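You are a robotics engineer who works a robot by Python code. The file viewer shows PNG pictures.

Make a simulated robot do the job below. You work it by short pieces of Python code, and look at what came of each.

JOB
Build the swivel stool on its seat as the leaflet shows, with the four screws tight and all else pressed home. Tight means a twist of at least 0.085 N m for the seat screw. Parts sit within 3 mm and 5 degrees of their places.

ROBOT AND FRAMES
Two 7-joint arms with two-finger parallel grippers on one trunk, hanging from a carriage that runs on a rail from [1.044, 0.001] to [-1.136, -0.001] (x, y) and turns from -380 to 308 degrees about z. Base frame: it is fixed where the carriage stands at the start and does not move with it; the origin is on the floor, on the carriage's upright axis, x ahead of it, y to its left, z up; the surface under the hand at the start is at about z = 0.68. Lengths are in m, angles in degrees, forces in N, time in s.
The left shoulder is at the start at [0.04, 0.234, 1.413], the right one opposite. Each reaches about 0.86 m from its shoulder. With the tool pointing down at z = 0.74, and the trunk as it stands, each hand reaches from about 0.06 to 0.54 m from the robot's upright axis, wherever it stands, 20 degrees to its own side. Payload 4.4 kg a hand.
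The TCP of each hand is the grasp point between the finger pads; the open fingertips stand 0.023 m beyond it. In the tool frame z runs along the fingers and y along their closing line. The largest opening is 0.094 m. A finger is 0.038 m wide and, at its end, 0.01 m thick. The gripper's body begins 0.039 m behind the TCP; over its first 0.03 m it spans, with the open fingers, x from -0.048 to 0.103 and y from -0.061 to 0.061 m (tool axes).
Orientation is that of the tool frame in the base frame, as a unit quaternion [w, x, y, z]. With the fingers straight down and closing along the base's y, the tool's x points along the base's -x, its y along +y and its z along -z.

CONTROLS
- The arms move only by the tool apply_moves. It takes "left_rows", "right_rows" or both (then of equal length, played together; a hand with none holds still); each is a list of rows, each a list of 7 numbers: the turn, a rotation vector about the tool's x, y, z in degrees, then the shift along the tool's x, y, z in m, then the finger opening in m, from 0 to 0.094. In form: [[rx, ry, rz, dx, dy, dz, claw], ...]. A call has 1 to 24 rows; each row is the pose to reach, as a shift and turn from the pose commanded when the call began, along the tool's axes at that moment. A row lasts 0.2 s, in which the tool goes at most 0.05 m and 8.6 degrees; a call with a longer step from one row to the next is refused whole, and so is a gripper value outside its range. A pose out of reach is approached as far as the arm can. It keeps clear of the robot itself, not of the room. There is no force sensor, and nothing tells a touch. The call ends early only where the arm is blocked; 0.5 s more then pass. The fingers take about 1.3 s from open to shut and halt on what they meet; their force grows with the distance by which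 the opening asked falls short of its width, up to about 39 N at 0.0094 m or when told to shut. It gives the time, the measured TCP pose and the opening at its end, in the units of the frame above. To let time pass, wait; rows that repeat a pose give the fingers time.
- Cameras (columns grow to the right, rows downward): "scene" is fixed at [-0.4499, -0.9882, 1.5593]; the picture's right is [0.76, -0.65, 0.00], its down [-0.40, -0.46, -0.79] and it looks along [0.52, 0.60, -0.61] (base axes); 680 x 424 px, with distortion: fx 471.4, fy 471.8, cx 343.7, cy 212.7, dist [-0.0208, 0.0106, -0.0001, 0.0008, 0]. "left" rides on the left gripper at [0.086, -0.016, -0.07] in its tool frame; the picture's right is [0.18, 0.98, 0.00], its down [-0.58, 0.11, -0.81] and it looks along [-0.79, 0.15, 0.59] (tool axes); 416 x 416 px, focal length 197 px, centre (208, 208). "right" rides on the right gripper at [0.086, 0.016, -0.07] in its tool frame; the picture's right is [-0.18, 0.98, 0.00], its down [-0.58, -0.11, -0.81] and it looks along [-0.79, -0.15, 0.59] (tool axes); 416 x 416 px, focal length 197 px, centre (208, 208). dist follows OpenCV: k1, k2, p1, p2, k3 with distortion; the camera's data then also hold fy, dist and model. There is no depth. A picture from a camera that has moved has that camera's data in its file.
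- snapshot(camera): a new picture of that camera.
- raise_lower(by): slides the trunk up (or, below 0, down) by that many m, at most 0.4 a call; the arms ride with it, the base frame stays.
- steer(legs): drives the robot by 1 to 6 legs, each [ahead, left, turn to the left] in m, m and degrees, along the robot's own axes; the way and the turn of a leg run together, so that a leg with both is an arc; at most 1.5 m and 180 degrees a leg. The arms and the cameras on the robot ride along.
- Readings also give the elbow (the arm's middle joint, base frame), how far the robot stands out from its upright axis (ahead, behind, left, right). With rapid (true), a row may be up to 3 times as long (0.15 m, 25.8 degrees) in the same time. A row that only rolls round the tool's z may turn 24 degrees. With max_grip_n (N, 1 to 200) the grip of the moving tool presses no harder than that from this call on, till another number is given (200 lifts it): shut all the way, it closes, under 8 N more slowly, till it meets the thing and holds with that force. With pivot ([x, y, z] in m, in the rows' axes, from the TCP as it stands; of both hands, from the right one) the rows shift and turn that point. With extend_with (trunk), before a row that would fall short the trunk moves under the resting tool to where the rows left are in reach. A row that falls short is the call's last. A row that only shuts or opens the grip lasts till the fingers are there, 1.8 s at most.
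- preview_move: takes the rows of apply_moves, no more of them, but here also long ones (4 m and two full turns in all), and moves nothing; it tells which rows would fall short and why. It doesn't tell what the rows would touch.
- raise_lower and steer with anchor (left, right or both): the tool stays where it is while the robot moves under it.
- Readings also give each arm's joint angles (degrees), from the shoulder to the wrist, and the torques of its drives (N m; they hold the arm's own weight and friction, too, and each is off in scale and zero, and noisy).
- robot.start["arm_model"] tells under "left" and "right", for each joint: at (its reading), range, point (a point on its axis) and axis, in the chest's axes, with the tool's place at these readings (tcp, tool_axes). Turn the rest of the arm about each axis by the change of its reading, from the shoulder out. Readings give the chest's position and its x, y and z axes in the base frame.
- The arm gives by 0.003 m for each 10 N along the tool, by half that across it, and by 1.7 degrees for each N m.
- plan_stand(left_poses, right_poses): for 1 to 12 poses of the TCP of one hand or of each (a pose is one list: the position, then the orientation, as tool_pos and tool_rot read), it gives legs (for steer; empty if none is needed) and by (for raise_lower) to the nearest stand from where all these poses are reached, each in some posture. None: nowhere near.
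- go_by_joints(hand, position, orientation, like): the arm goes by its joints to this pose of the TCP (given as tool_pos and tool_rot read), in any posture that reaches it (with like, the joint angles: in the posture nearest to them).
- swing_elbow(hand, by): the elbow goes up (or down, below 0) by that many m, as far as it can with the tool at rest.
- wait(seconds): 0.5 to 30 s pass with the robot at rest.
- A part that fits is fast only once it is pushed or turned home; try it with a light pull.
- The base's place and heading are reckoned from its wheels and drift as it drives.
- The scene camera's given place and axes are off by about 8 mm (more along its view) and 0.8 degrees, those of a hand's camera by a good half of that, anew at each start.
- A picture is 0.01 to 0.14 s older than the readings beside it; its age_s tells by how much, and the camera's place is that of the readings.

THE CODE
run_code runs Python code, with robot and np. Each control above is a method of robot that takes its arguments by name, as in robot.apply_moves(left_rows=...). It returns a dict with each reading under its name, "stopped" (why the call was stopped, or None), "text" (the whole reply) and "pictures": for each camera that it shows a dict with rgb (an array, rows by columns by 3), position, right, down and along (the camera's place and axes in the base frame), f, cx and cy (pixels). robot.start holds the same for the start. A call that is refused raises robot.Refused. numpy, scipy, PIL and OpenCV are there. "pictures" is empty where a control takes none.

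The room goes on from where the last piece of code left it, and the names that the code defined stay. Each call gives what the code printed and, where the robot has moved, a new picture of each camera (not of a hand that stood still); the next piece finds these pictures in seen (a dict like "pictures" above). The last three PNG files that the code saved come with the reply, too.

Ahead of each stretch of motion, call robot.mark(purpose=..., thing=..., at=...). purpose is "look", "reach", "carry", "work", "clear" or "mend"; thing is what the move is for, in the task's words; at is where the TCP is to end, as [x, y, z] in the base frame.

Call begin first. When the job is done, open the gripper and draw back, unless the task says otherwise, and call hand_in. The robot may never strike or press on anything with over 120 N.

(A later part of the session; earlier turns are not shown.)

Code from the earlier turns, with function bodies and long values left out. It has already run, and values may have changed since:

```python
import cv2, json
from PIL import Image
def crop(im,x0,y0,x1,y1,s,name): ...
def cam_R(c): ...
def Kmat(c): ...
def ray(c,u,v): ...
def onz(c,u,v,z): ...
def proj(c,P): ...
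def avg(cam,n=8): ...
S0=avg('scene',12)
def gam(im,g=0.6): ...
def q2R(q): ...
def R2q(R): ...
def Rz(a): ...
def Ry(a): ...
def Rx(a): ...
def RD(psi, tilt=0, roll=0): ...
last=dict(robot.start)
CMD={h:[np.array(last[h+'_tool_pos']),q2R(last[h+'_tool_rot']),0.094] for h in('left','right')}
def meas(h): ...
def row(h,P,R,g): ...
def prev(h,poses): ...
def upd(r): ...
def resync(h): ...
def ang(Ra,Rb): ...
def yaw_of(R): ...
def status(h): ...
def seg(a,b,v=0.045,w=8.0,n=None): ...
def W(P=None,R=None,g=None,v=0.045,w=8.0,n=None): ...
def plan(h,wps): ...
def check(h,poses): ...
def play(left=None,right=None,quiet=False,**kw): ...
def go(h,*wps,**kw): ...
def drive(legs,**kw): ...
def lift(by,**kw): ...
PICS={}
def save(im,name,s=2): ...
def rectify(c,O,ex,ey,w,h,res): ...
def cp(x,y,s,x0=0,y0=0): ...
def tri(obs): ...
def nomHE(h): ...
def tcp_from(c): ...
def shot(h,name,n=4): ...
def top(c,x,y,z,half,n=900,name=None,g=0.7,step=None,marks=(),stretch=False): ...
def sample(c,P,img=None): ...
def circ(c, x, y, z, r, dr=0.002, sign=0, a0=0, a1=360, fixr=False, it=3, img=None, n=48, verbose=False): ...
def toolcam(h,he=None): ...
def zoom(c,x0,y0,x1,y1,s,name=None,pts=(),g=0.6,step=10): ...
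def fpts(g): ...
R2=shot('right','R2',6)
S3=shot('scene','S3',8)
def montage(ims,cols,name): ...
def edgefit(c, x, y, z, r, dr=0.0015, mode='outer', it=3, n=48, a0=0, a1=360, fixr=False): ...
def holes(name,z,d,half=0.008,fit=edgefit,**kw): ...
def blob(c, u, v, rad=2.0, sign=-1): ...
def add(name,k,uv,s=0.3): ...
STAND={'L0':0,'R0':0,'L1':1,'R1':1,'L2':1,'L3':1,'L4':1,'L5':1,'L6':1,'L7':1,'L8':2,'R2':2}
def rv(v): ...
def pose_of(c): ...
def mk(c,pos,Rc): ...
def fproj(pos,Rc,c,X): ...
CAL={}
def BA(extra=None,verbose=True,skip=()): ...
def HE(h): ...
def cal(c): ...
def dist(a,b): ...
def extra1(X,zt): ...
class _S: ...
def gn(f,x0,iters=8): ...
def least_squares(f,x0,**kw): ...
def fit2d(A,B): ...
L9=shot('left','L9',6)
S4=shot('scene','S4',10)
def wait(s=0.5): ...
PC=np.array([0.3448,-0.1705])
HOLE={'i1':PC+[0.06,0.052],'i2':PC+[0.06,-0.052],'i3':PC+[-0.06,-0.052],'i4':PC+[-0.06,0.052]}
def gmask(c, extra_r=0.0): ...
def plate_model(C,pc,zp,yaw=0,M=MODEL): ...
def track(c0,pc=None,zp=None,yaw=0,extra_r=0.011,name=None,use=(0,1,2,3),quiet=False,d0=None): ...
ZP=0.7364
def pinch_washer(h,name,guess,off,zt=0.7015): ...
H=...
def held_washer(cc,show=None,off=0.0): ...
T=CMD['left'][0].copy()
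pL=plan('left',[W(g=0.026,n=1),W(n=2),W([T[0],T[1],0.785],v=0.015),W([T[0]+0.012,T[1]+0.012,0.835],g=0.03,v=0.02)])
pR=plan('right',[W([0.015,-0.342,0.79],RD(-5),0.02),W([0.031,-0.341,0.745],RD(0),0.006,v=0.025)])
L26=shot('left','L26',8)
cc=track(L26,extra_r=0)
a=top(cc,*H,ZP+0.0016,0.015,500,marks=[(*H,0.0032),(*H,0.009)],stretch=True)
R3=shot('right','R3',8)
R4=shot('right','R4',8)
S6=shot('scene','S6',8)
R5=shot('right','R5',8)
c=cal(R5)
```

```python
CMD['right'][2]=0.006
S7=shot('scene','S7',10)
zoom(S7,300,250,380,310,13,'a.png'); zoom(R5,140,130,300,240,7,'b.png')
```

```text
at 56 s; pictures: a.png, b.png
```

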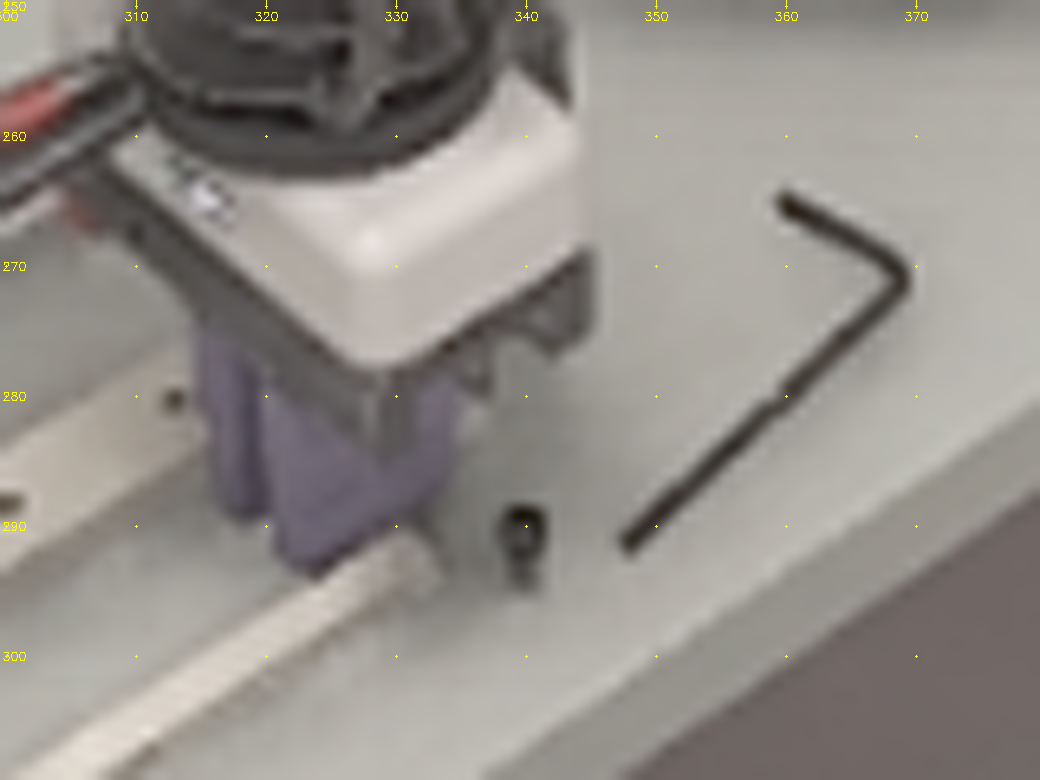

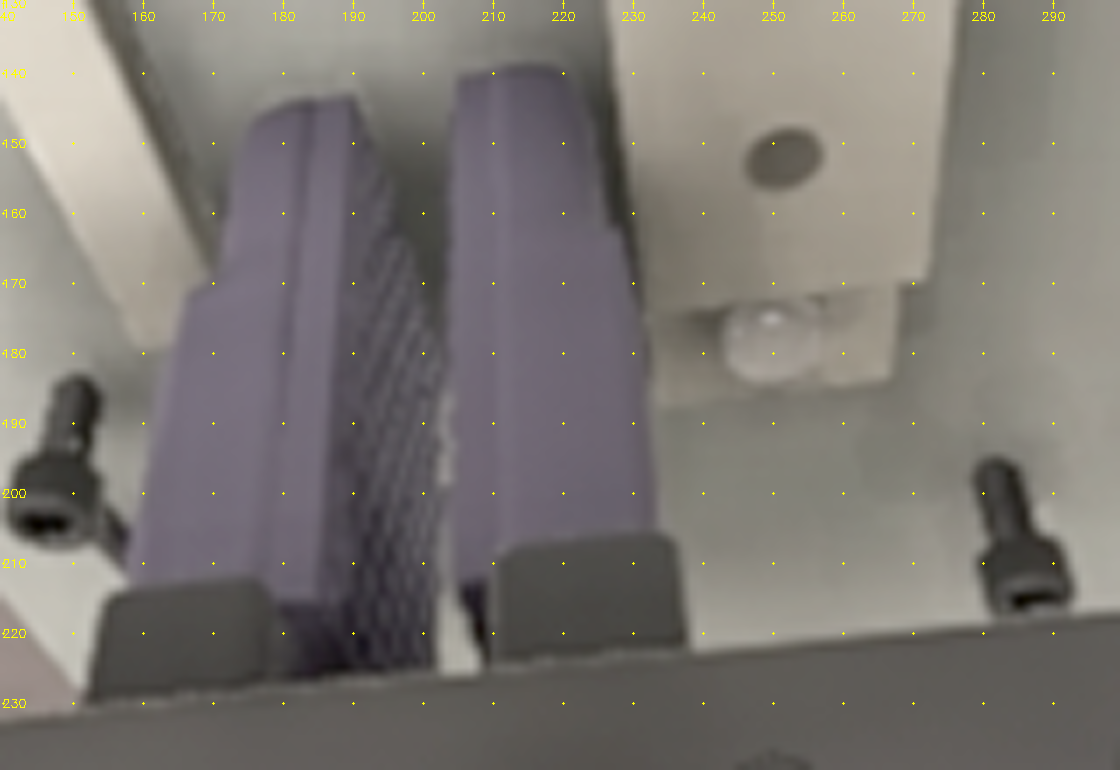

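```python
robot.mark(purpose='reach',thing='washer',at=[0.086,-0.344,0.703])
go('right',W([0.057,-0.3405,0.712],n=1),W([0.06,-0.3405,0.735],RD(-6),n=1),W([0.086,-0.344,0.737],RD(-84),0.03),W([0.086,-0.344,0.724],RD(-90),n=2))
R6=shot('right','R6',8); c=cal(R6); STAND['R6']=2
top(c,0.086,-0.34,0.6812,0.055,1000,'a.png')
```

```text
right t 59.3 P [ 0.0857 -0.3442  0.7241] err mm [-0.3 -0.2  0.1] rot err [0.16 0.16 0.08] g 0.0305
   q [3.9, 4.3, -35.7, 66.5, 6.3, -67.4, 42.9] tau [8.84, -2.51, 0.31, 6.69, -0.03, -0.14, -0.1] elbow [-0.1086, -0.1297, 1.0421]
R6 cam-derived TCP - cmd [0.1 0.6 0.8] [0.22 0.   0.09]
at 59 s; pictures: scene, right, a.png
```

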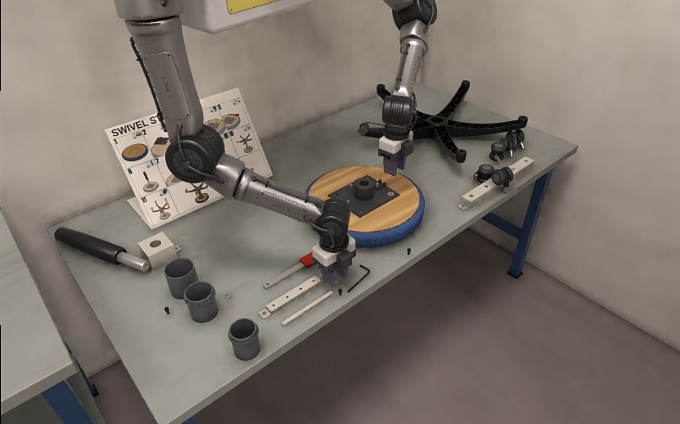

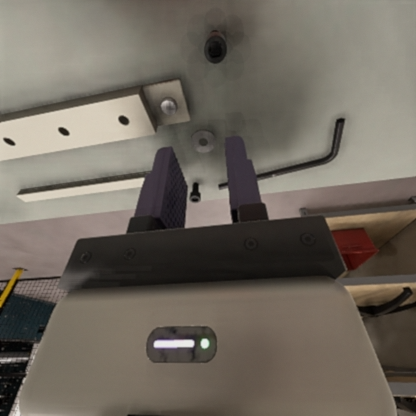

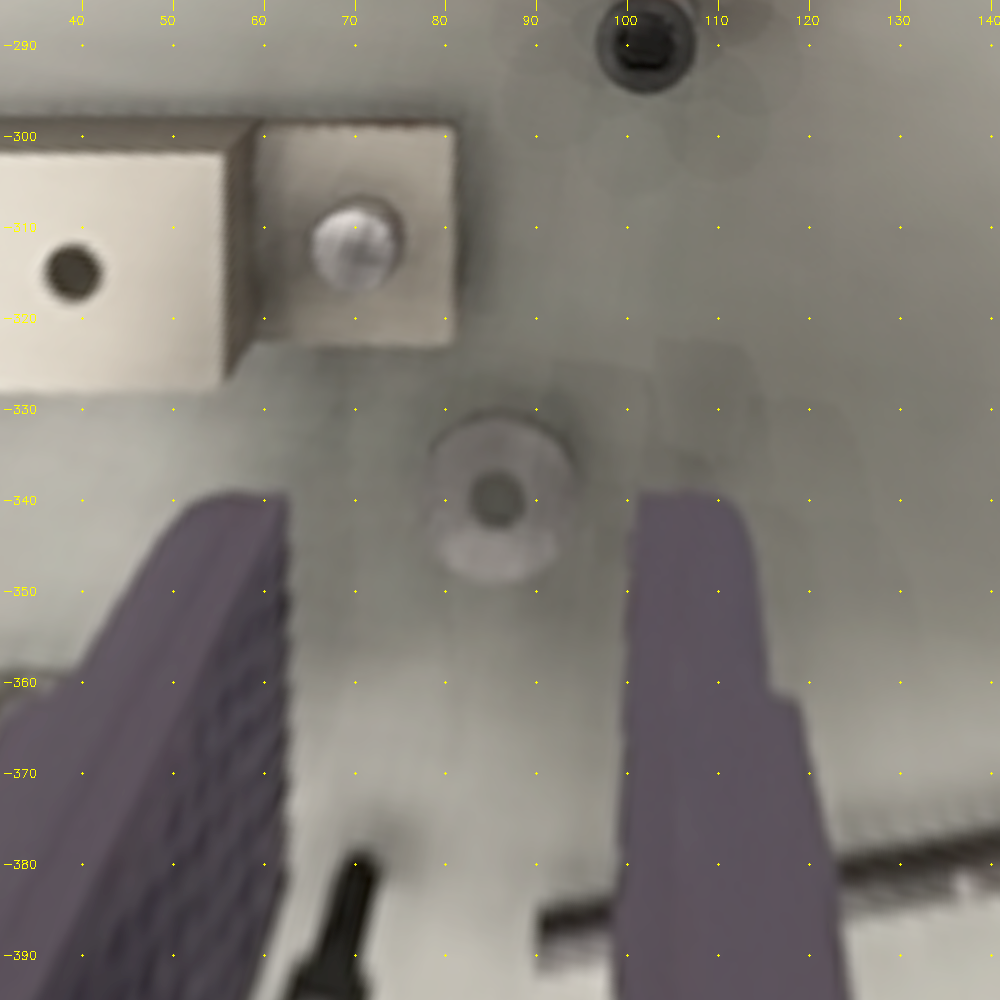

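```python
def pinch_washer(h,name,guess,off,zt=0.7015):
    c=cal(PICS[name]); f=circ(c,guess[0],guess[1],0.6812,0.0032,dr=0.0015,sign=1,verbose=True)
    P,R=pose_of(PICS[name]); T=CMD[h][0].copy(); T[:2]+=f[:2]-off*R[:2,0]-P[:2]; print('shift',(T-CMD[h][0])*1000)
    go(h,W([T[0],T[1],0.709],g=0.026,n=1),W([T[0],T[1],zt],n=2),W(n=1),W(g=0.0,n=1),max_grip_n=14)
    return f
f=pinch_washer('right','R6',(0.0858,-0.340),0.006,0.7018)
R7=shot('right','R7',6); zoom(R7,150,120,250,220,7,'a.png')
if 0.014<last['right_gripper_width']<0.019:
    H=HOLE['i4']; psi=-70; T=CMD['right'][0].copy(); Q=H+0.006*Rz(psi)[:2,0]
    robot.mark(purpose='carry',thing='washer',at=[Q[0],Q[1],0.76])
    pR=plan('right',[W([T[0],T[1],0.72],n=1),W([T[0]+0.005,T[1]+0.008,0.76],n=1),W([0.13,-0.28,0.79]),W([Q[0]-0.02,Q[1]-0.008,0.792],RD(psi)),W([Q[0],Q[1],0.78],n=1),W([Q[0],Q[1],ZP+0.029],n=2)]); print(len(pR),check('right',pR))
    pL=plan('left',[W([0.46,-0.36,0.835],RD(-80),v=0.03)])
    play(right=pR,left=pL)
    R8=shot('right','R8',8); cc=track(R8,name='b.png'); w=held_washer(cc,'c.png',0.006); print('offset',(H-w)*1000)
```

```text
circle 0.0857 -0.3400 r 0.0032 res 0.05
shift [-0.24341469 -2.25741046  0.        ]
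right t 62.6 P [ 0.0848 -0.346   0.704 ] err mm [-1.   0.3  2.2] rot err [0.   0.   0.08] g 0.0162
   q [5.6, 2.9, -35.6, 59.5, 6.3, -62.5, 42.1] tau [8.06, -2.58, 0.58, 5.82, 0.15, -0.13, -0.13] elbow [-0.0994, -0.1418, 1.0431]
R7 cam-derived TCP - cmd [-1.7 -0.4  2.3] [ 0.08 -0.02  0.09]
12 every row is in reach
left t 66.0 P [ 0.4571 -0.3594  0.835 ] err mm [-2.9  0.6  0. ] rot err [ 0.    0.   -0.02] g 0.0301
   q [34.7, 42.5, -78.6, 84.8, 49.8, -61.0, 49.0] tau [15.82, 5.72, 8.41, 2.82, 0.05, 0.08, 0.01] elbow [0.609, -0.1316, 1.1738]
right t 66.0 P [ 0.2866 -0.125   0.7653] err mm [-0.3 -0.9 -0.1] rot err [0.07 0.09 0.11] g 0.0162
   q [3.2, -9.0, -74.3, 64.1, 0.6, -73.7, 64.1] tau [3.06, -10.29, -0.02, 7.1, 0.1, -0.1, -0.1] elbow [-0.0165, -0.0938, 1.05]
R8 cam-derived TCP - cmd [-0.4 -1.2  1.8] [0.   0.03 0.15]
track shift [ 0.26  1.16 -0.68 -0.01  0.01  0.04] sd [0.2  0.15 0.2 ] {0: (106, 0.01, 0.1), 3: (4, 0.31, 0.31)} TCP [ 286.84 -124.02  765.57] -cmd [-0.01  0.12  0.17]
washer hole [ 284.12 -117.73    3.2     0.08] z 743.27 in tool [ 6.82 -0.36 22.31] outer arc [ 284.   -117.77    9.      0.06]
offset [ 0.73650701 -0.75113488]
at 66 s; pictures: scene, right, left, a.png, b.png, c.png
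```

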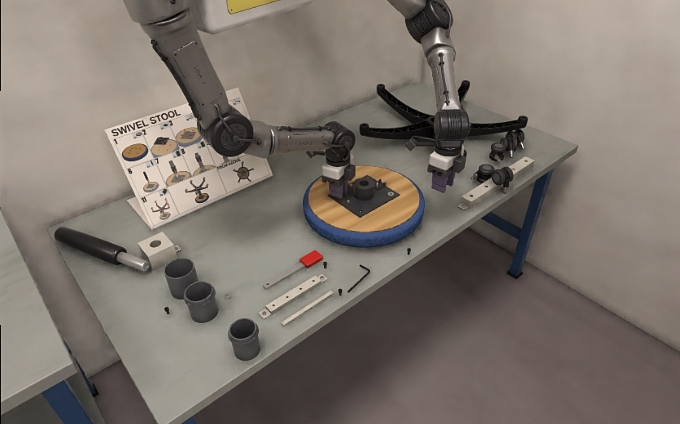

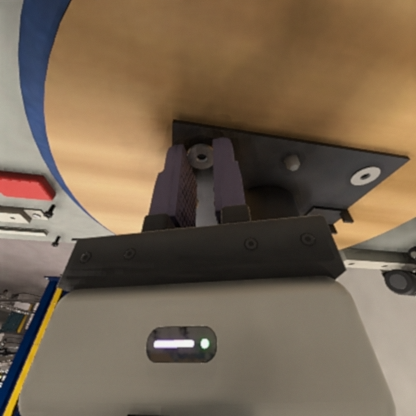

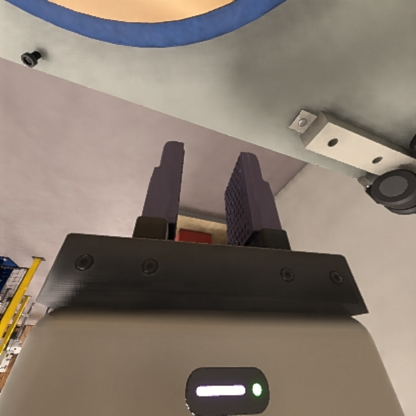

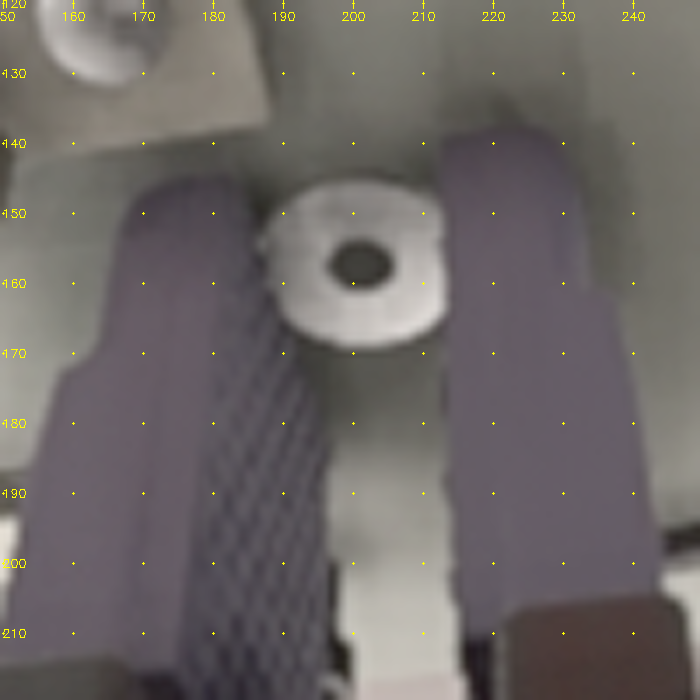

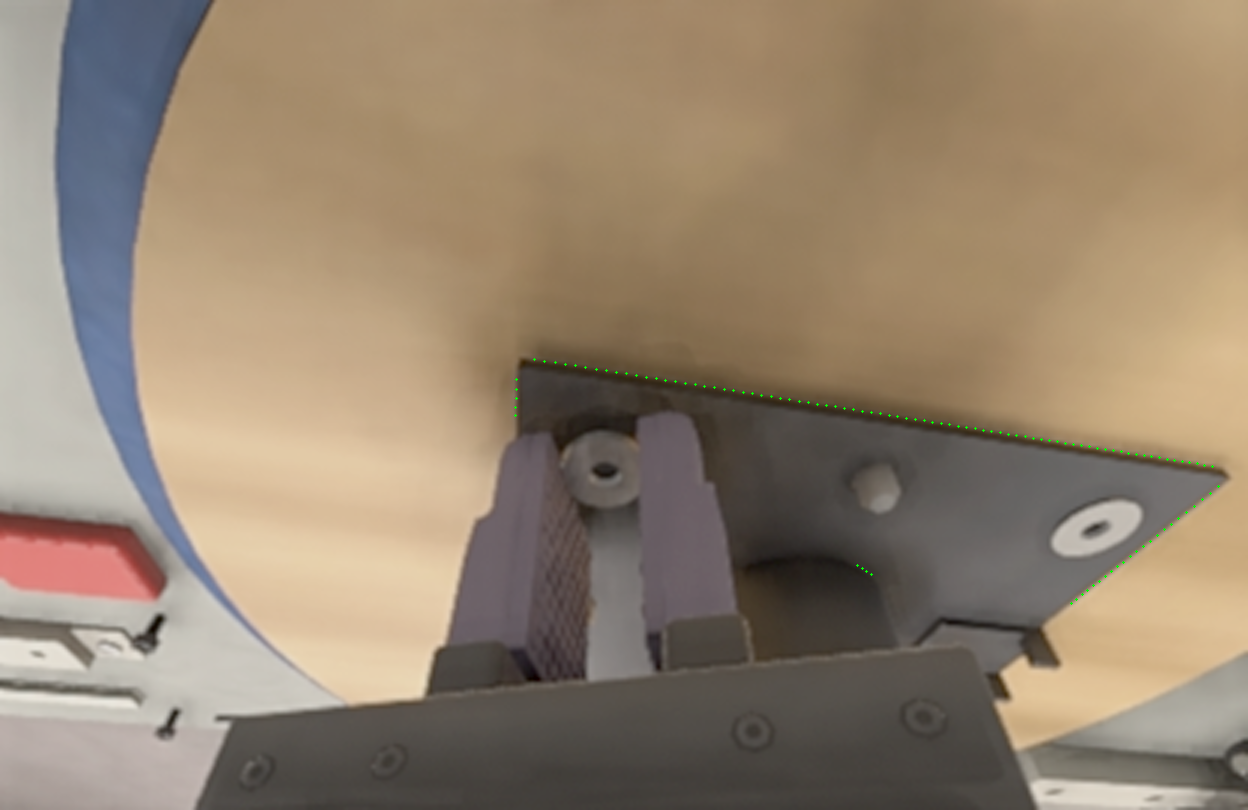

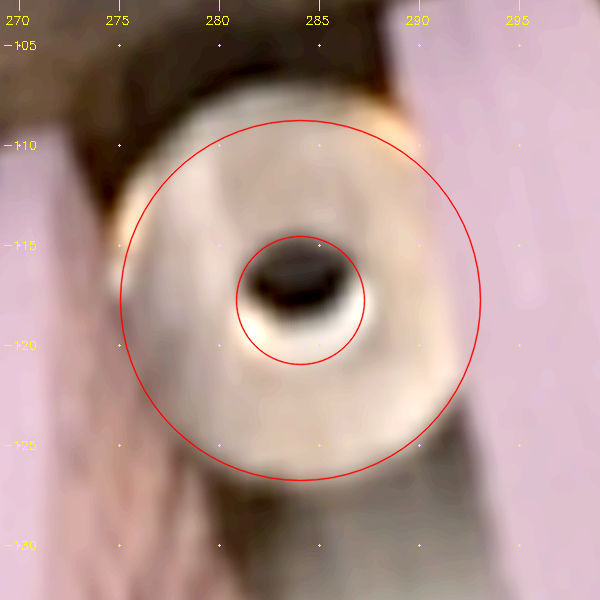

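```python
def check_washer(cc,k):
    ps=np.degrees(np.arctan2(*(HOLE[k]-cc['position'][:2])[::-1]))
    g=circ(cc,*HOLE[k],ZP+0.0016,0.009,dr=0.002,sign=-1,a0=ps-100,a1=ps+100,fixr=True)
    f=circ(cc,g[0],g[1],ZP+0.0016,0.0032,dr=0.001,sign=1,a0=ps+70,a1=ps+290,fixr=True)
    print('washer at',k,'rim off',((g[:2]-HOLE[k])*1000).round(2),'hole off',((f[:2]-HOLE[k])*1000).round(2))
    return top(cc,*HOLE[k],ZP+0.0016,0.015,450,marks=[(*HOLE[k],0.0032),(*HOLE[k],0.009)],stretch=True)
check_washer(cc,'i1')
d=H-w; T=CMD['right'][0].copy(); T[:2]+=d; zc=T[2]-(cc['Pt'][2]-ZP-0.0239)-0.0008
go('right',W([T[0],T[1],zc+0.003],n=1),W([T[0],T[1],zc],n=2))
R9=shot('right','R9',8); cc=track(R9); w=held_washer(cc,'b.png',0.0068); print('offset',(H-w)*1000); _=check_washer(cc,'i1')
```

```text
washer at i1 rim off [ 1.31 -0.71] hole off [ 1.27 -0.91]
right t 66.9 P [ 0.288  -0.1226  0.7615] err mm [0.4 2.3 2.2] rot err [-0.07 -0.09  0.2 ] g 0.0162
   q [6.6, -8.7, -79.8, 62.7, 5.2, -72.5, 68.1] tau [3.95, -9.09, 0.29, 5.69, 0.07, -0.06, -0.03] elbow [-0.0152, -0.1122, 1.0488]
R9 cam-derived TCP - cmd [0.7 0.8 1.9] [0.04 0.02 0.14]
track shift [-0.22 -0.57 -0.38 -0.01  0.01  0.06] sd [0.23 0.17 0.21] {0: (99, -0.0, 0.1), 3: (3, 0.4, 0.4)} TCP [ 287.97 -123.92  760.99] -cmd [0.39 0.97 1.66]
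washer hole [ 285.18 -117.53    3.2     0.05] z 738.69 in tool [ 6.97 -0.42 22.3 ] outer arc [ 285.11 -117.76    9.      0.06]
offset [-0.34514344 -0.85636495]
washer at i1 rim off [ 1.28 -0.75] hole off [ 1.28 -0.79]
at 67 s; pictures: scene, right, b.png
```

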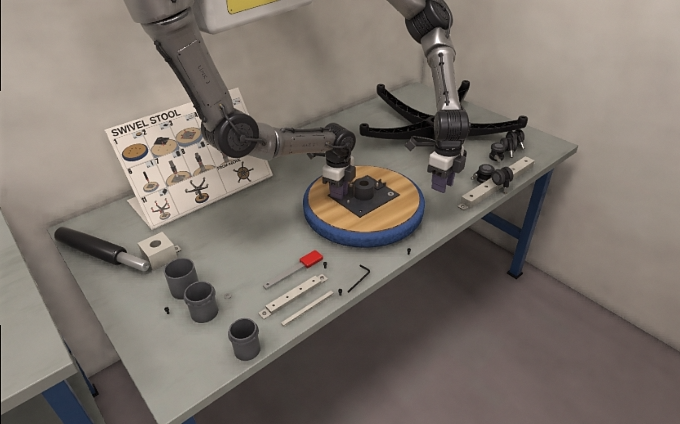

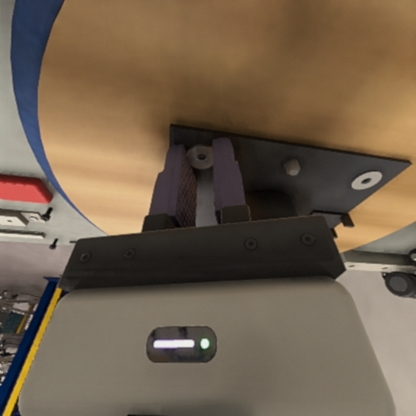

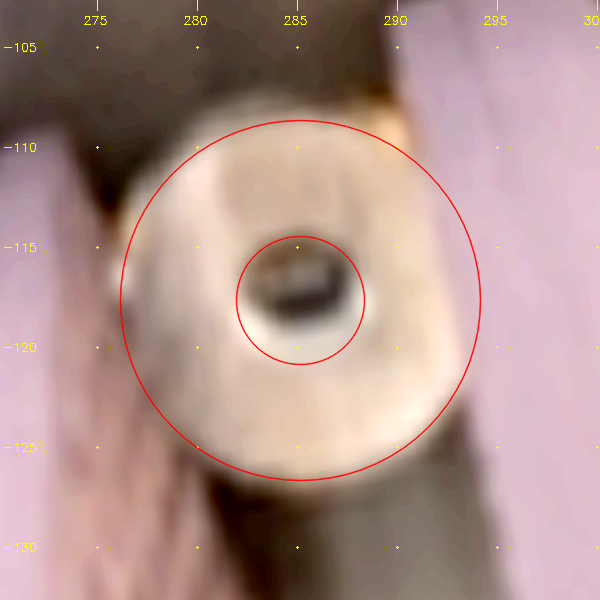

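```python
# side face of the plate's +y edge, and the washer's side
im=rectify(cc,[0.27,PC[1]+0.07,ZP+0.004],[1,0,0],[0,0,-1],0.15,0.012,0.0001); 
prof=im[:,300:1200].astype(float).mean(1); 
for i in range(0,120,4): print(round(4-i*0.1,1),prof[i].round(0))
a=check_washer(cc,'i1'); b=top(cc,0.3448,-0.1145,ZP,0.015,450,marks=[(0.3448,-0.1145,0.0045)],stretch=True)
montage([a,b],2,'a.png')
```

```text
4.0 [44. 40. 37.]
3.6 [44. 40. 37.]
3.2 [44. 41. 38.]
2.8 [44. 41. 38.]
2.4 [45. 41. 38.]
2.0 [45. 41. 38.]
1.6 [44. 41. 37.]
1.2 [42. 38. 35.]
0.8 [39. 34. 30.]
0.4 [33. 29. 24.]
0.0 [29. 24. 19.]
-0.4 [25. 19. 14.]
-0.8 [23. 16. 10.]
-1.2 [22. 15.  8.]
-1.6 [23. 15.  7.]
-2.0 [27. 18.  8.]
-2.4 [32. 22. 11.]
-2.8 [39. 28. 15.]
-3.2 [47. 34. 20.]
-3.6 [54. 40. 24.]
-4.0 [59. 44. 27.]
-4.4 [62. 46. 28.]
-4.8 [64. 47. 28.]
-5.2 [66. 48. 28.]
-5.6 [68. 49. 29.]
-6.0 [70. 50. 29.]
-6.4 [72. 52. 30.]
-6.8 [74. 53. 31.]
-7.2 [76. 55. 32.]
-7.6 [78. 57. 33.]
washer at i1 rim off [ 1.28 -0.75] hole off [ 1.28 -0.79]
at 67 s; pictures: a.png
```

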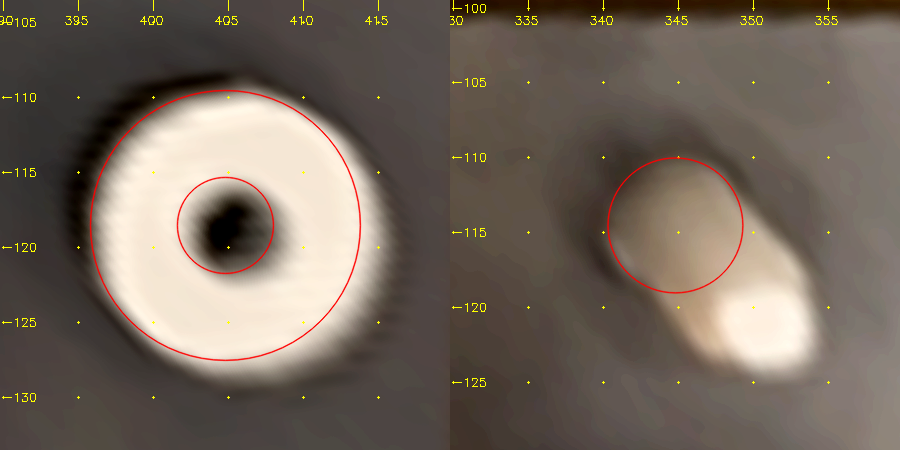

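```python
T=CMD['right'][0].copy(); T[:2]+=[-0.0004,-0.0006]
go('right',W([T[0],T[1],T[2]+0.002],n=1),W([T[0],T[1],T[2]+0.0003],n=1))
R10=shot('right','R10',8); cc=track(R10); w=held_washer(cc,None,0.0068); print('offset',(H-w)*1000)
if np.linalg.norm(H-w)<0.0006:
    robot.mark(purpose='clear',thing='washer',at=[T[0],T[1],0.82])
    go('right',W(g=0.026,n=1),W(n=2),W([T[0],T[1],0.785],v=0.015),W([T[0]-0.015,T[1]-0.02,0.825],g=0.03,v=0.025))
    R11=shot('right','R11',8); cc=track(R11,extra_r=0); montage([check_washer(cc,'i4'),check_washer(cc,'i1')],2,'a.png')
```

```text
right t 67.6 P [ 0.2874 -0.1248  0.7606] err mm [0.2 0.7 1. ] rot err [-0.07 -0.09  0.2 ] g 0.0162
   q [6.7, -8.6, -79.7, 62.9, 5.3, -72.6, 68.0] tau [3.74, -10.32, 0.4, 5.63, -0.07, 0.0, -0.03] elbow [-0.0185, -0.1148, 1.0505]
R10 cam-derived TCP - cmd [-0.4  0.3  1.8] [0.12 0.08 0.05]
track shift [ 0.13  0.37 -0.   -0.01  0.01  0.07] sd [0.23 0.16 0.21] {0: (101, -0.0, 0.1), 3: (4, 0.39, 0.39)} TCP [ 287.3  -124.63  761.  ] -cmd [0.11 0.86 1.37]
washer hole [ 284.75 -118.24    3.2     0.42] z 738.7 in tool [ 6.87 -0.19 22.3 ] outer arc [ 284.44 -118.45    9.      0.06]
offset [ 0.20714026 -0.15494656]
right t 70.1 P [ 0.2711 -0.1466  0.8245] err mm [-1.1 -1.1 -0.5] rot err [-0.13 -0.19  0.2 ] g 0.0301
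   q [7.2, -2.7, -77.5, 81.0, 6.5, -85.2, 66.7] tau [4.93, -8.63, 0.66, 7.57, 0.02, -0.24, -0.05] elbow [-0.0507, -0.1249, 1.0443]
R11 cam-derived TCP - cmd [-0.6  0.1 -1.3] [ 0.06 -0.06  0.09]
track shift [-0.95  1.72 -1.02 -0.42 -0.22  0.16] sd [0.3  0.26 0.28] {0: (189, 0.0, 0.1), 1: (36, 0.0, 0.1), 2: (15, 0.5, 0.5), 3: (21, -0.1, 0.3)} TCP [ 270.94 -144.8   823.8 ] -cmd [-1.25  0.69 -1.2 ]
washer at i4 rim off [-0.14 -0.04] hole off [-0.22  0.15]
washer at i1 rim off [ 0.89 -0.17] hole off [ 0.82 -0.04]
at 70 s; pictures: scene, right, a.png
```

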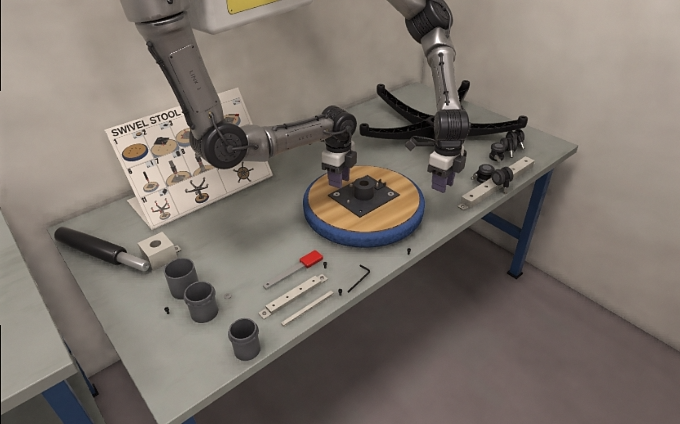

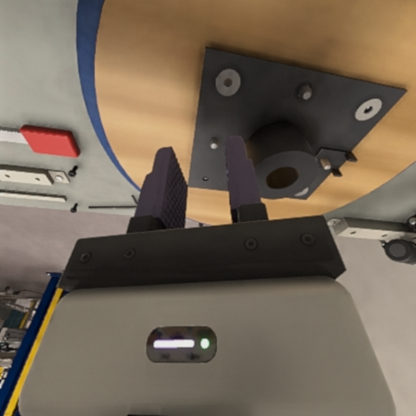

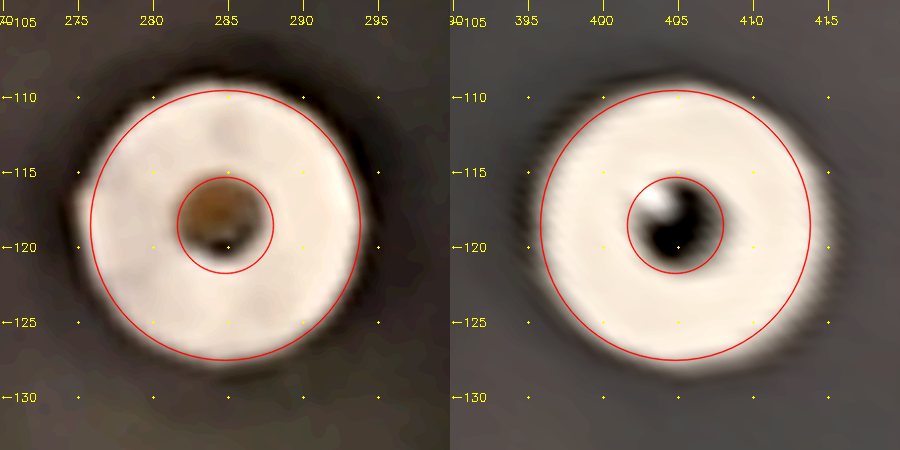

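```python
S0c=cal(S0)
montage([top(S0c,-0.2,-0.24,0.68,0.2,700,step=0.02),top(S0c,-0.2,-0.24,0.76,0.2,700,step=0.02),top(CAL['cams']['R2'],-0.19,-0.37,0.76,0.06,700),top(CAL['cams']['L3'],-0.2,-0.12,0.76,0.1,700)],2,'a.png')
```

```text
at 70 s; pictures: a.png
```

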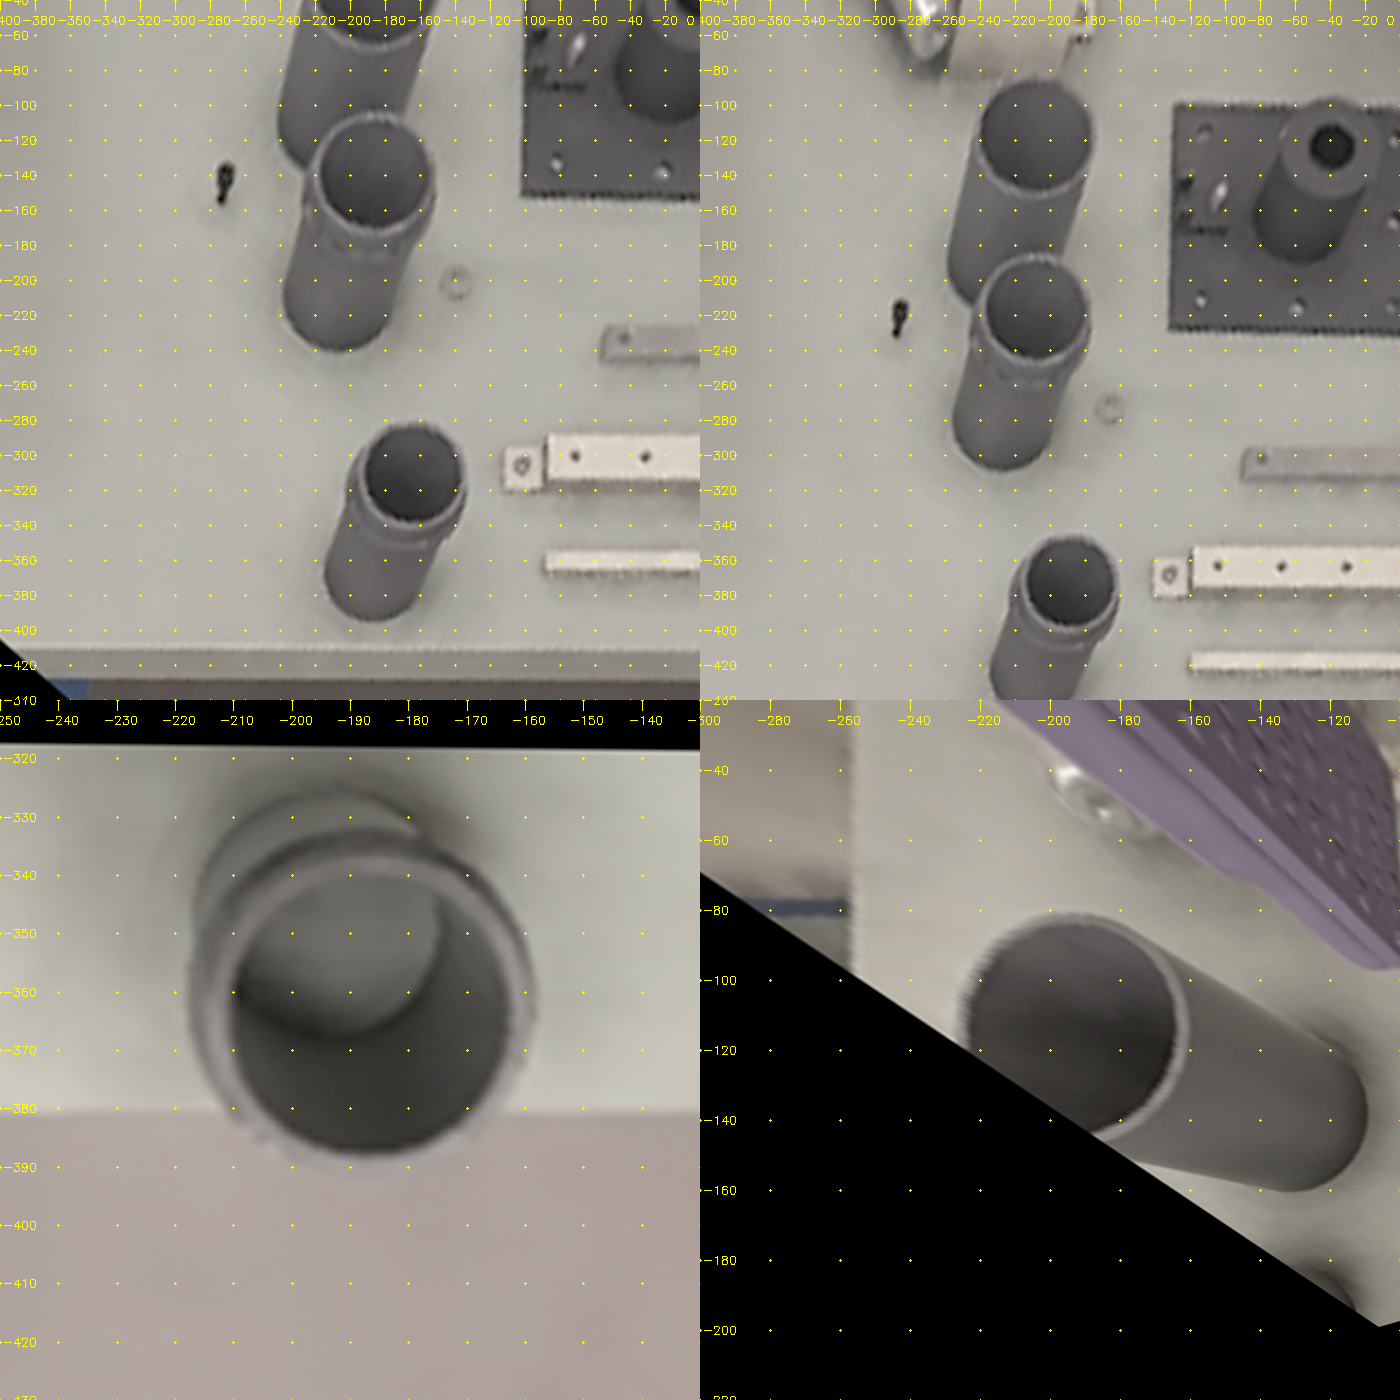

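```python
S8=shot('scene','S8',10); S0c=cal(S8)
def drawbox(im,c,P,R,box,x0,y0,s,col):
    (a0,a1),(b0,b1),(c0,c1)=box
    V=np.array([[a,b,cc_] for a in(a0,a1) for b in(b0,b1) for cc_ in(c0,c1)]); uv=(proj(c,V@R.T+P)-[x0,y0]+0.5)*s-0.5
    for i in range(8):
        for j in(1,2,4):
            if not i&j: cv2.line(im,tuple(uv[i].astype(int)),tuple(uv[i|j].astype(int)),col,1,cv2.LINE_AA)
ims=[]
for S,P,R in((S8,*meas('right')),(S7,*pose_of(R5)),(S4,*pose_of(L9)),(S3,*pose_of(R2))):
    c=cal(S); u,v=proj(c,P+[0,0,0.04])[0].astype(int); hw=35 if S is not S3 else 58; s=10 if S is not S3 else 6
    im=zoom(S,u-hw,v-hw,u+hw,v+hw,s,step=1000)
    drawbox(im,c,P,R,((-0.026,0.026),(-0.045,0.045),(-0.039,-0.039)),u-hw,v-hw,s,(255,0,0))
    drawbox(im,c,P,R,((-0.048,0.103),(-0.061,0.061),(-0.039,-0.039)),u-hw,v-hw,s,(0,255,0))
    drawbox(im,c,P,R,((0.084,0.088),(0.014,0.018),(-0.072,-0.068)),u-hw,v-hw,s,(255,255,0))
    ims.append(im)
montage(ims,2,'a.png')
```

```text
at 70 s; pictures: a.png
```

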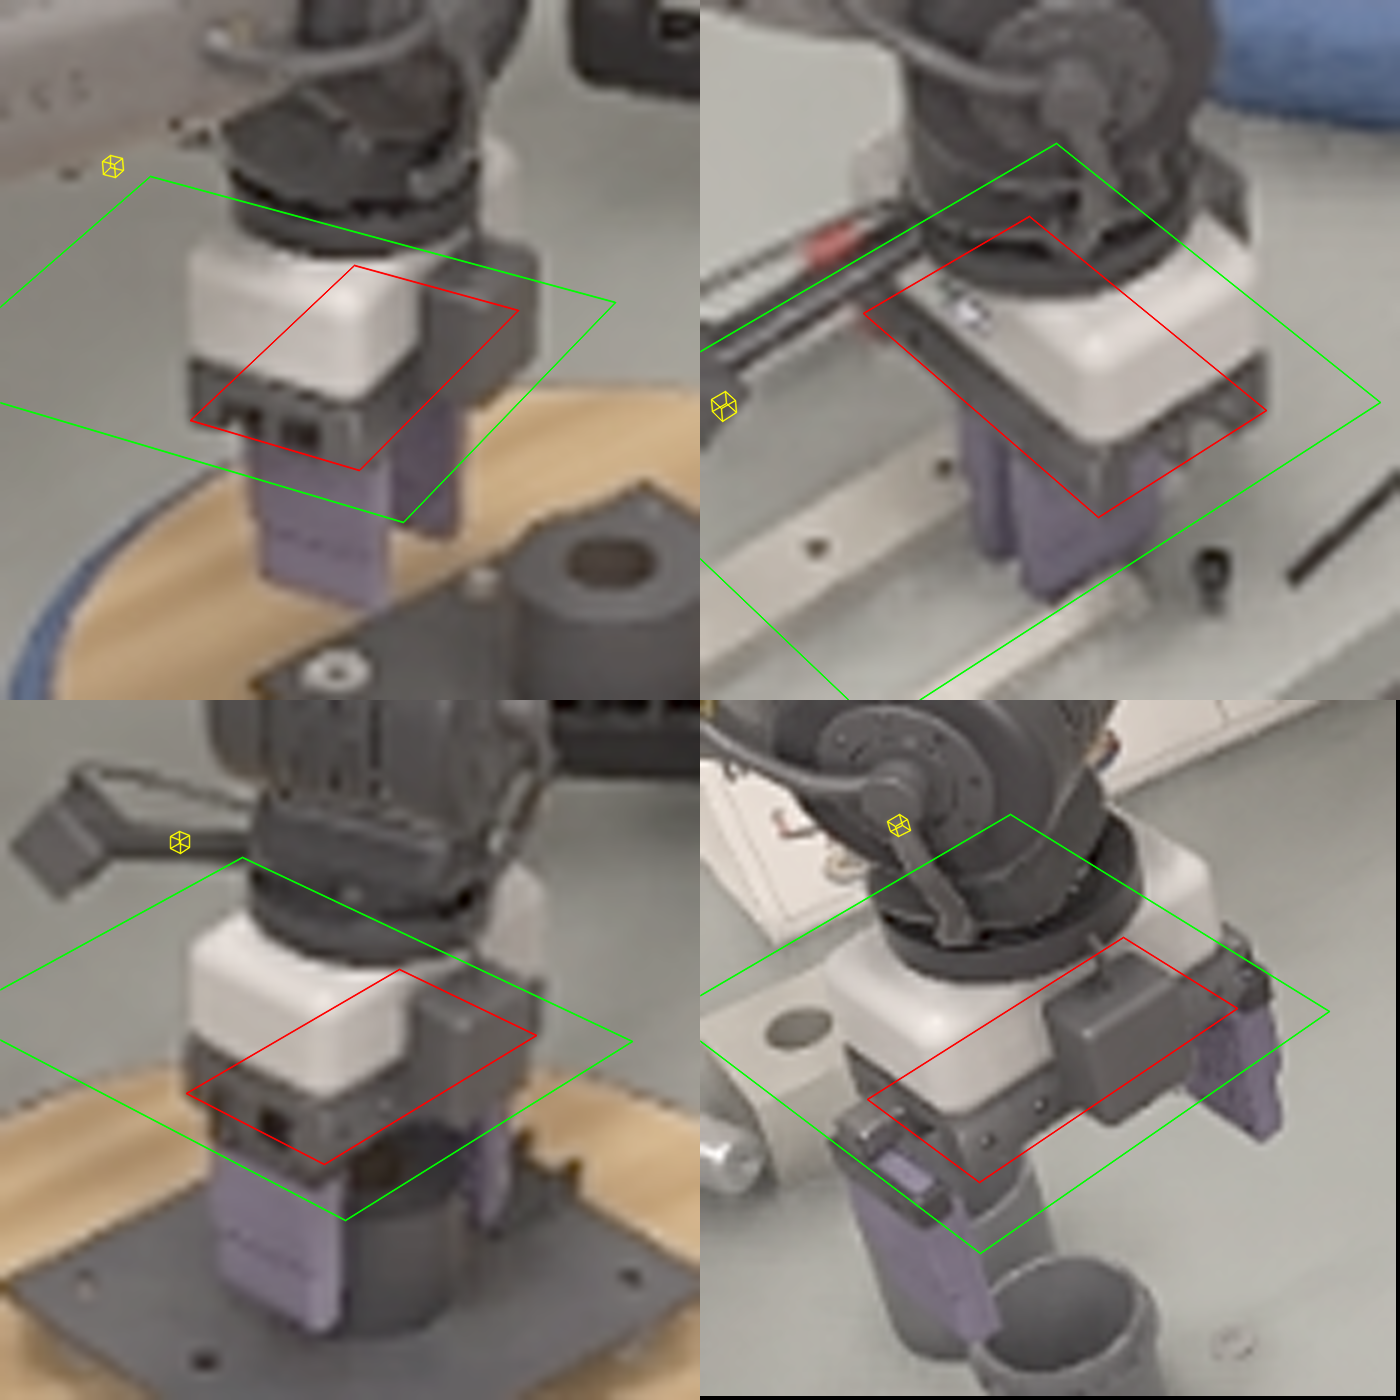

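```python
Wp=np.array([-0.140,-0.203]); psi=-22; T=Wp+0.009*Rz(psi)[:2,0]
robot.mark(purpose='reach',thing='washer',at=[T[0],T[1],0.703])
pR=plan('right',[W([0.1,-0.19,0.83],RD(-52)),W([-0.1,-0.207,0.80],RD(-25)),W([T[0],T[1],0.765],RD(psi),n=2),W([T[0],T[1],0.728],v=0.015)]); print(len(pR),check('right',pR+[([T[0],T[1],0.70],RD(psi),0.03)]))
play(right=pR)
R12=shot('right','R12',8); c=cal(R12); STAND['R12']=2
top(c,-0.14,-0.2,0.6812,0.045,800,'a.png'); top(c,-0.2,-0.19,0.752,0.05,800,'b.png'); S9=shot('scene','S9',8); zoom(S9,150,210,290,330,8,'c.png')
```

```text
14 every row is in reach
right t 73.5 P [-0.1331 -0.2062  0.7285] err mm [-1.4  0.2  0.5] rot err [ 0.02  0.11 -0.15] g 0.0301
   q [12.4, 46.6, -89.2, 90.8, 18.5, -45.8, 18.4] tau [4.42, 7.66, 1.71, 4.57, -0.05, -0.26, -0.02] elbow [-0.3435, -0.1846, 1.1429]
R12 cam-derived TCP - cmd [-0.6  0.5  1.6] [ 0.17  0.17 -0.24]
at 74 s; pictures: scene, right, a.png, b.png, c.png
```

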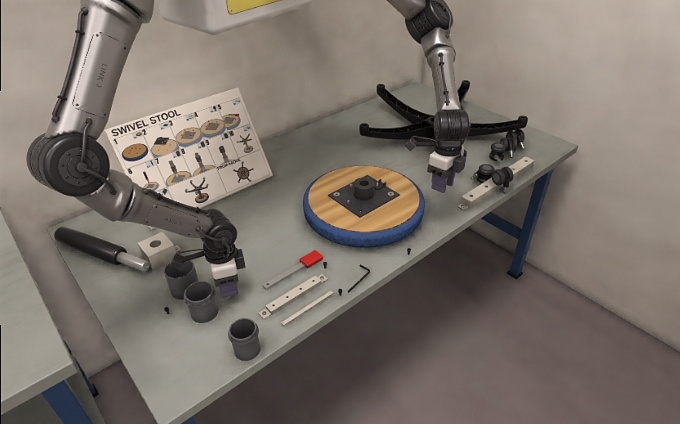

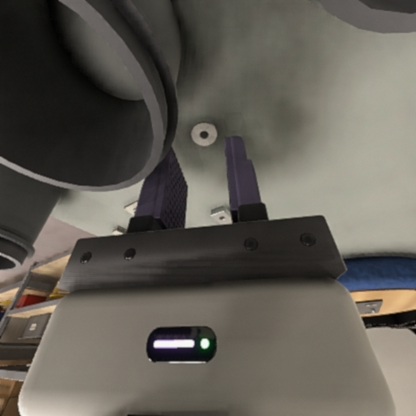

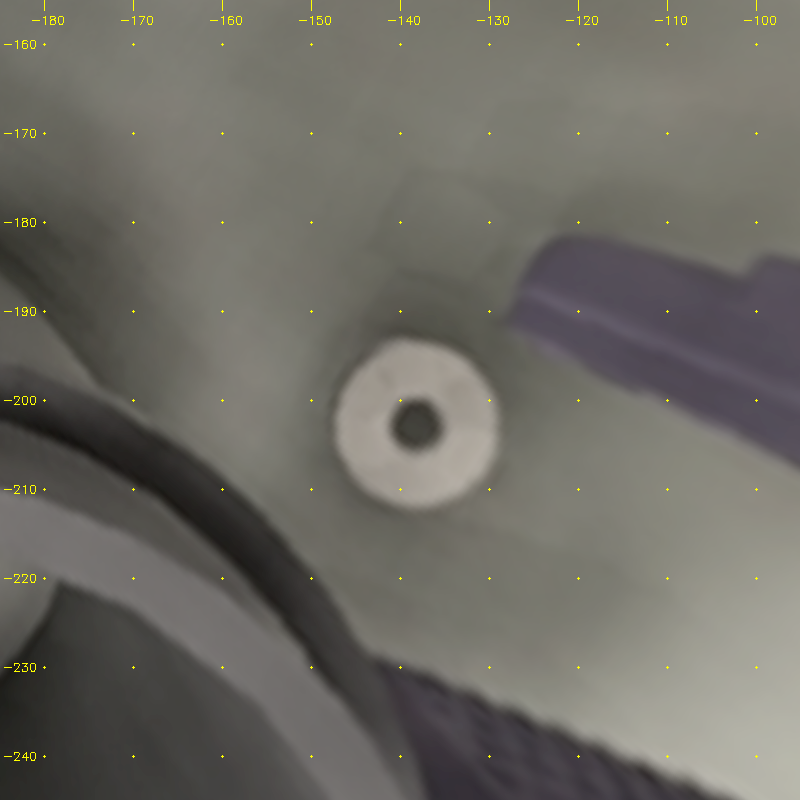

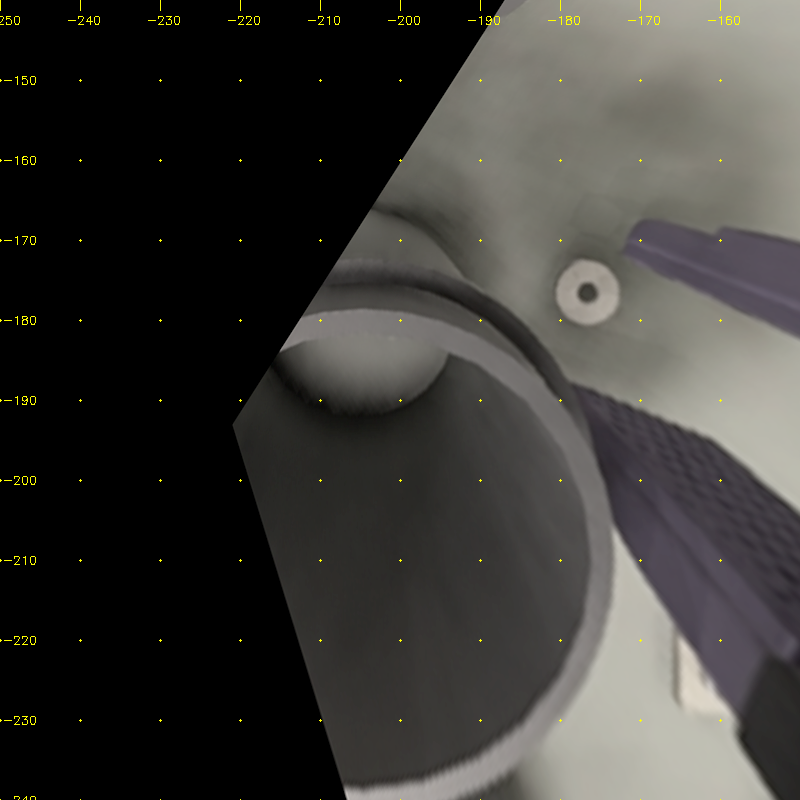

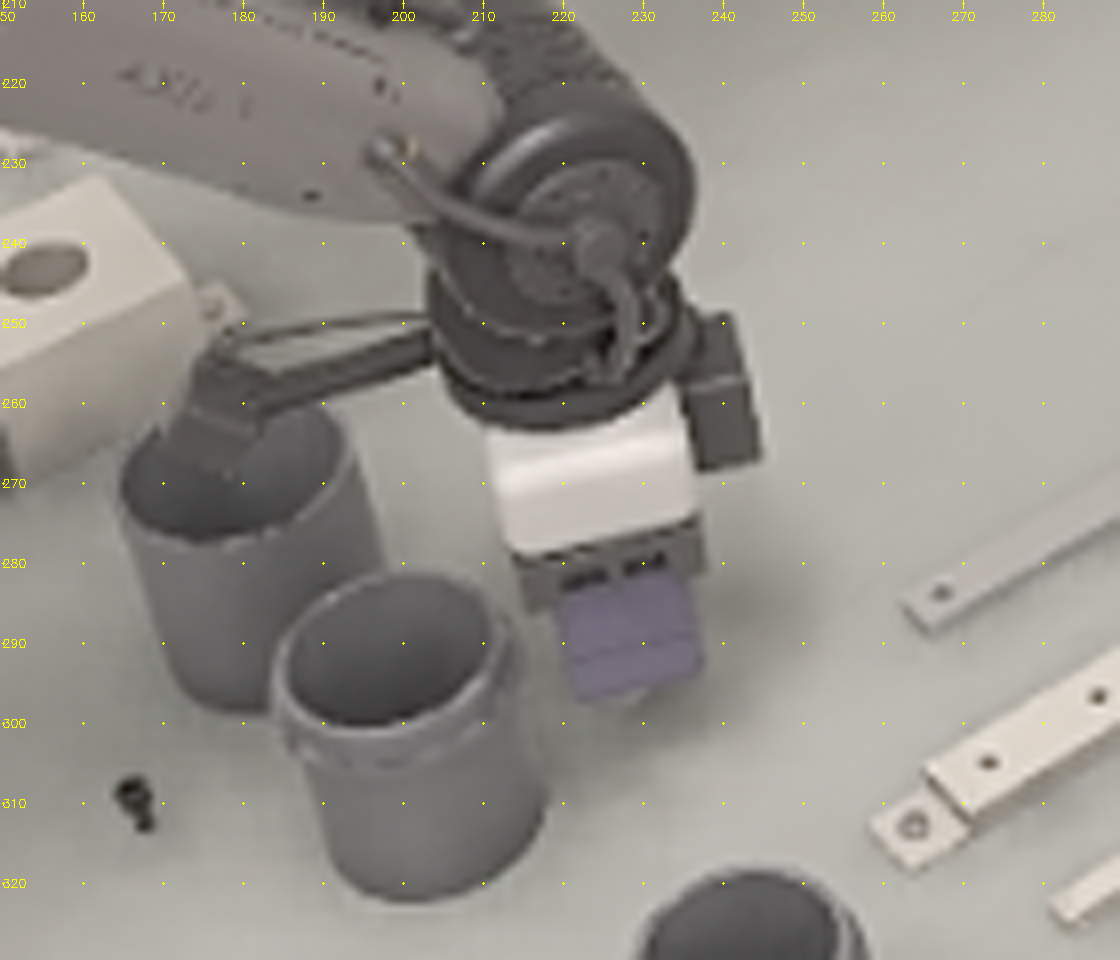

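```python
f=pinch_washer('right','R12',(-0.138,-0.2027),0.009,0.7015)
R13=shot('right','R13',6); zoom(R13,150,110,250,210,7,'a.png')
if 0.014<last['right_gripper_width']<0.019:
    H=HOLE['i3']; psi=-70; T=CMD['right'][0].copy(); Q=H+0.009*Rz(psi)[:2,0]
    robot.mark(purpose='carry',thing='washer',at=[Q[0],Q[1],0.76])
    pR=plan('right',[W([T[0]+0.001,T[1],0.72],n=1),W([T[0]+0.012,T[1],0.755],n=1),W([-0.07,-0.21,0.785],RD(-28)),W([Q[0]-0.025,Q[1],0.792],RD(psi)),W([Q[0],Q[1],0.78],n=1),W([Q[0],Q[1],ZP+0.028],n=2)]); print(len(pR),check('right',pR))
    play(right=pR)
    R14=shot('right','R14',8); cc=track(R14,name='b.png'); w=held_washer(cc,'c.png',0.009); print('offset',(H-w)*1000)
```

```text
circle -0.1382 -0.2028 r 0.0030 res 0.04
shift [ 2.84050467 -0.18998112  0.        ]
right t 75.6 P [-0.1298 -0.2059  0.7032] err mm [-1.   0.7  1.7] rot err [0.  0.  0.1] g 0.0164
   q [12.6, 43.0, -90.2, 83.9, 18.7, -42.4, 18.0] tau [5.27, 7.93, 1.25, 3.14, 0.05, -0.02, -0.09] elbow [-0.3252, -0.1832, 1.1254]
R13 cam-derived TCP - cmd [-0.9 -0.2  2. ] [0.07 0.1  0.11]
15 every row is in reach
right t 79.5 P [ 0.2866 -0.23    0.7635] err mm [-1.3  1.  -0.9] rot err [-0.09  0.07  0.36] g 0.0162
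   q [17.4, -8.3, -77.9, 57.4, 16.3, -70.0, 61.7] tau [8.8, -9.96, 1.63, 6.28, 0.0, -0.06, -0.09] elbow [0.0005, -0.1796, 1.0663]
R14 cam-derived TCP - cmd [ 0.7  0.9 -0.1] [0.03 0.07 0.1 ]
track shift [-0.34  1.38 -0.5  -0.33 -0.19  0.01] sd [0.17 0.13 0.09] {0: (48, 0.0, 0.1), 1: (45, 0.0, 0.18), 2: (30, 0.01, 0.1), 3: (14, 0.21, 0.21)} TCP [ 287.5  -229.07  763.97] -cmd [-0.38  1.89 -0.43]
washer hole [ 284.22 -220.51    3.2     0.15] z 741.67 in tool [ 9.31 -0.12 22.24] outer arc [ 283.97 -220.71    9.      0.08]
offset [ 0.70788213 -1.88895443]
at 79 s; pictures: scene, right, a.png, b.png, c.png
```

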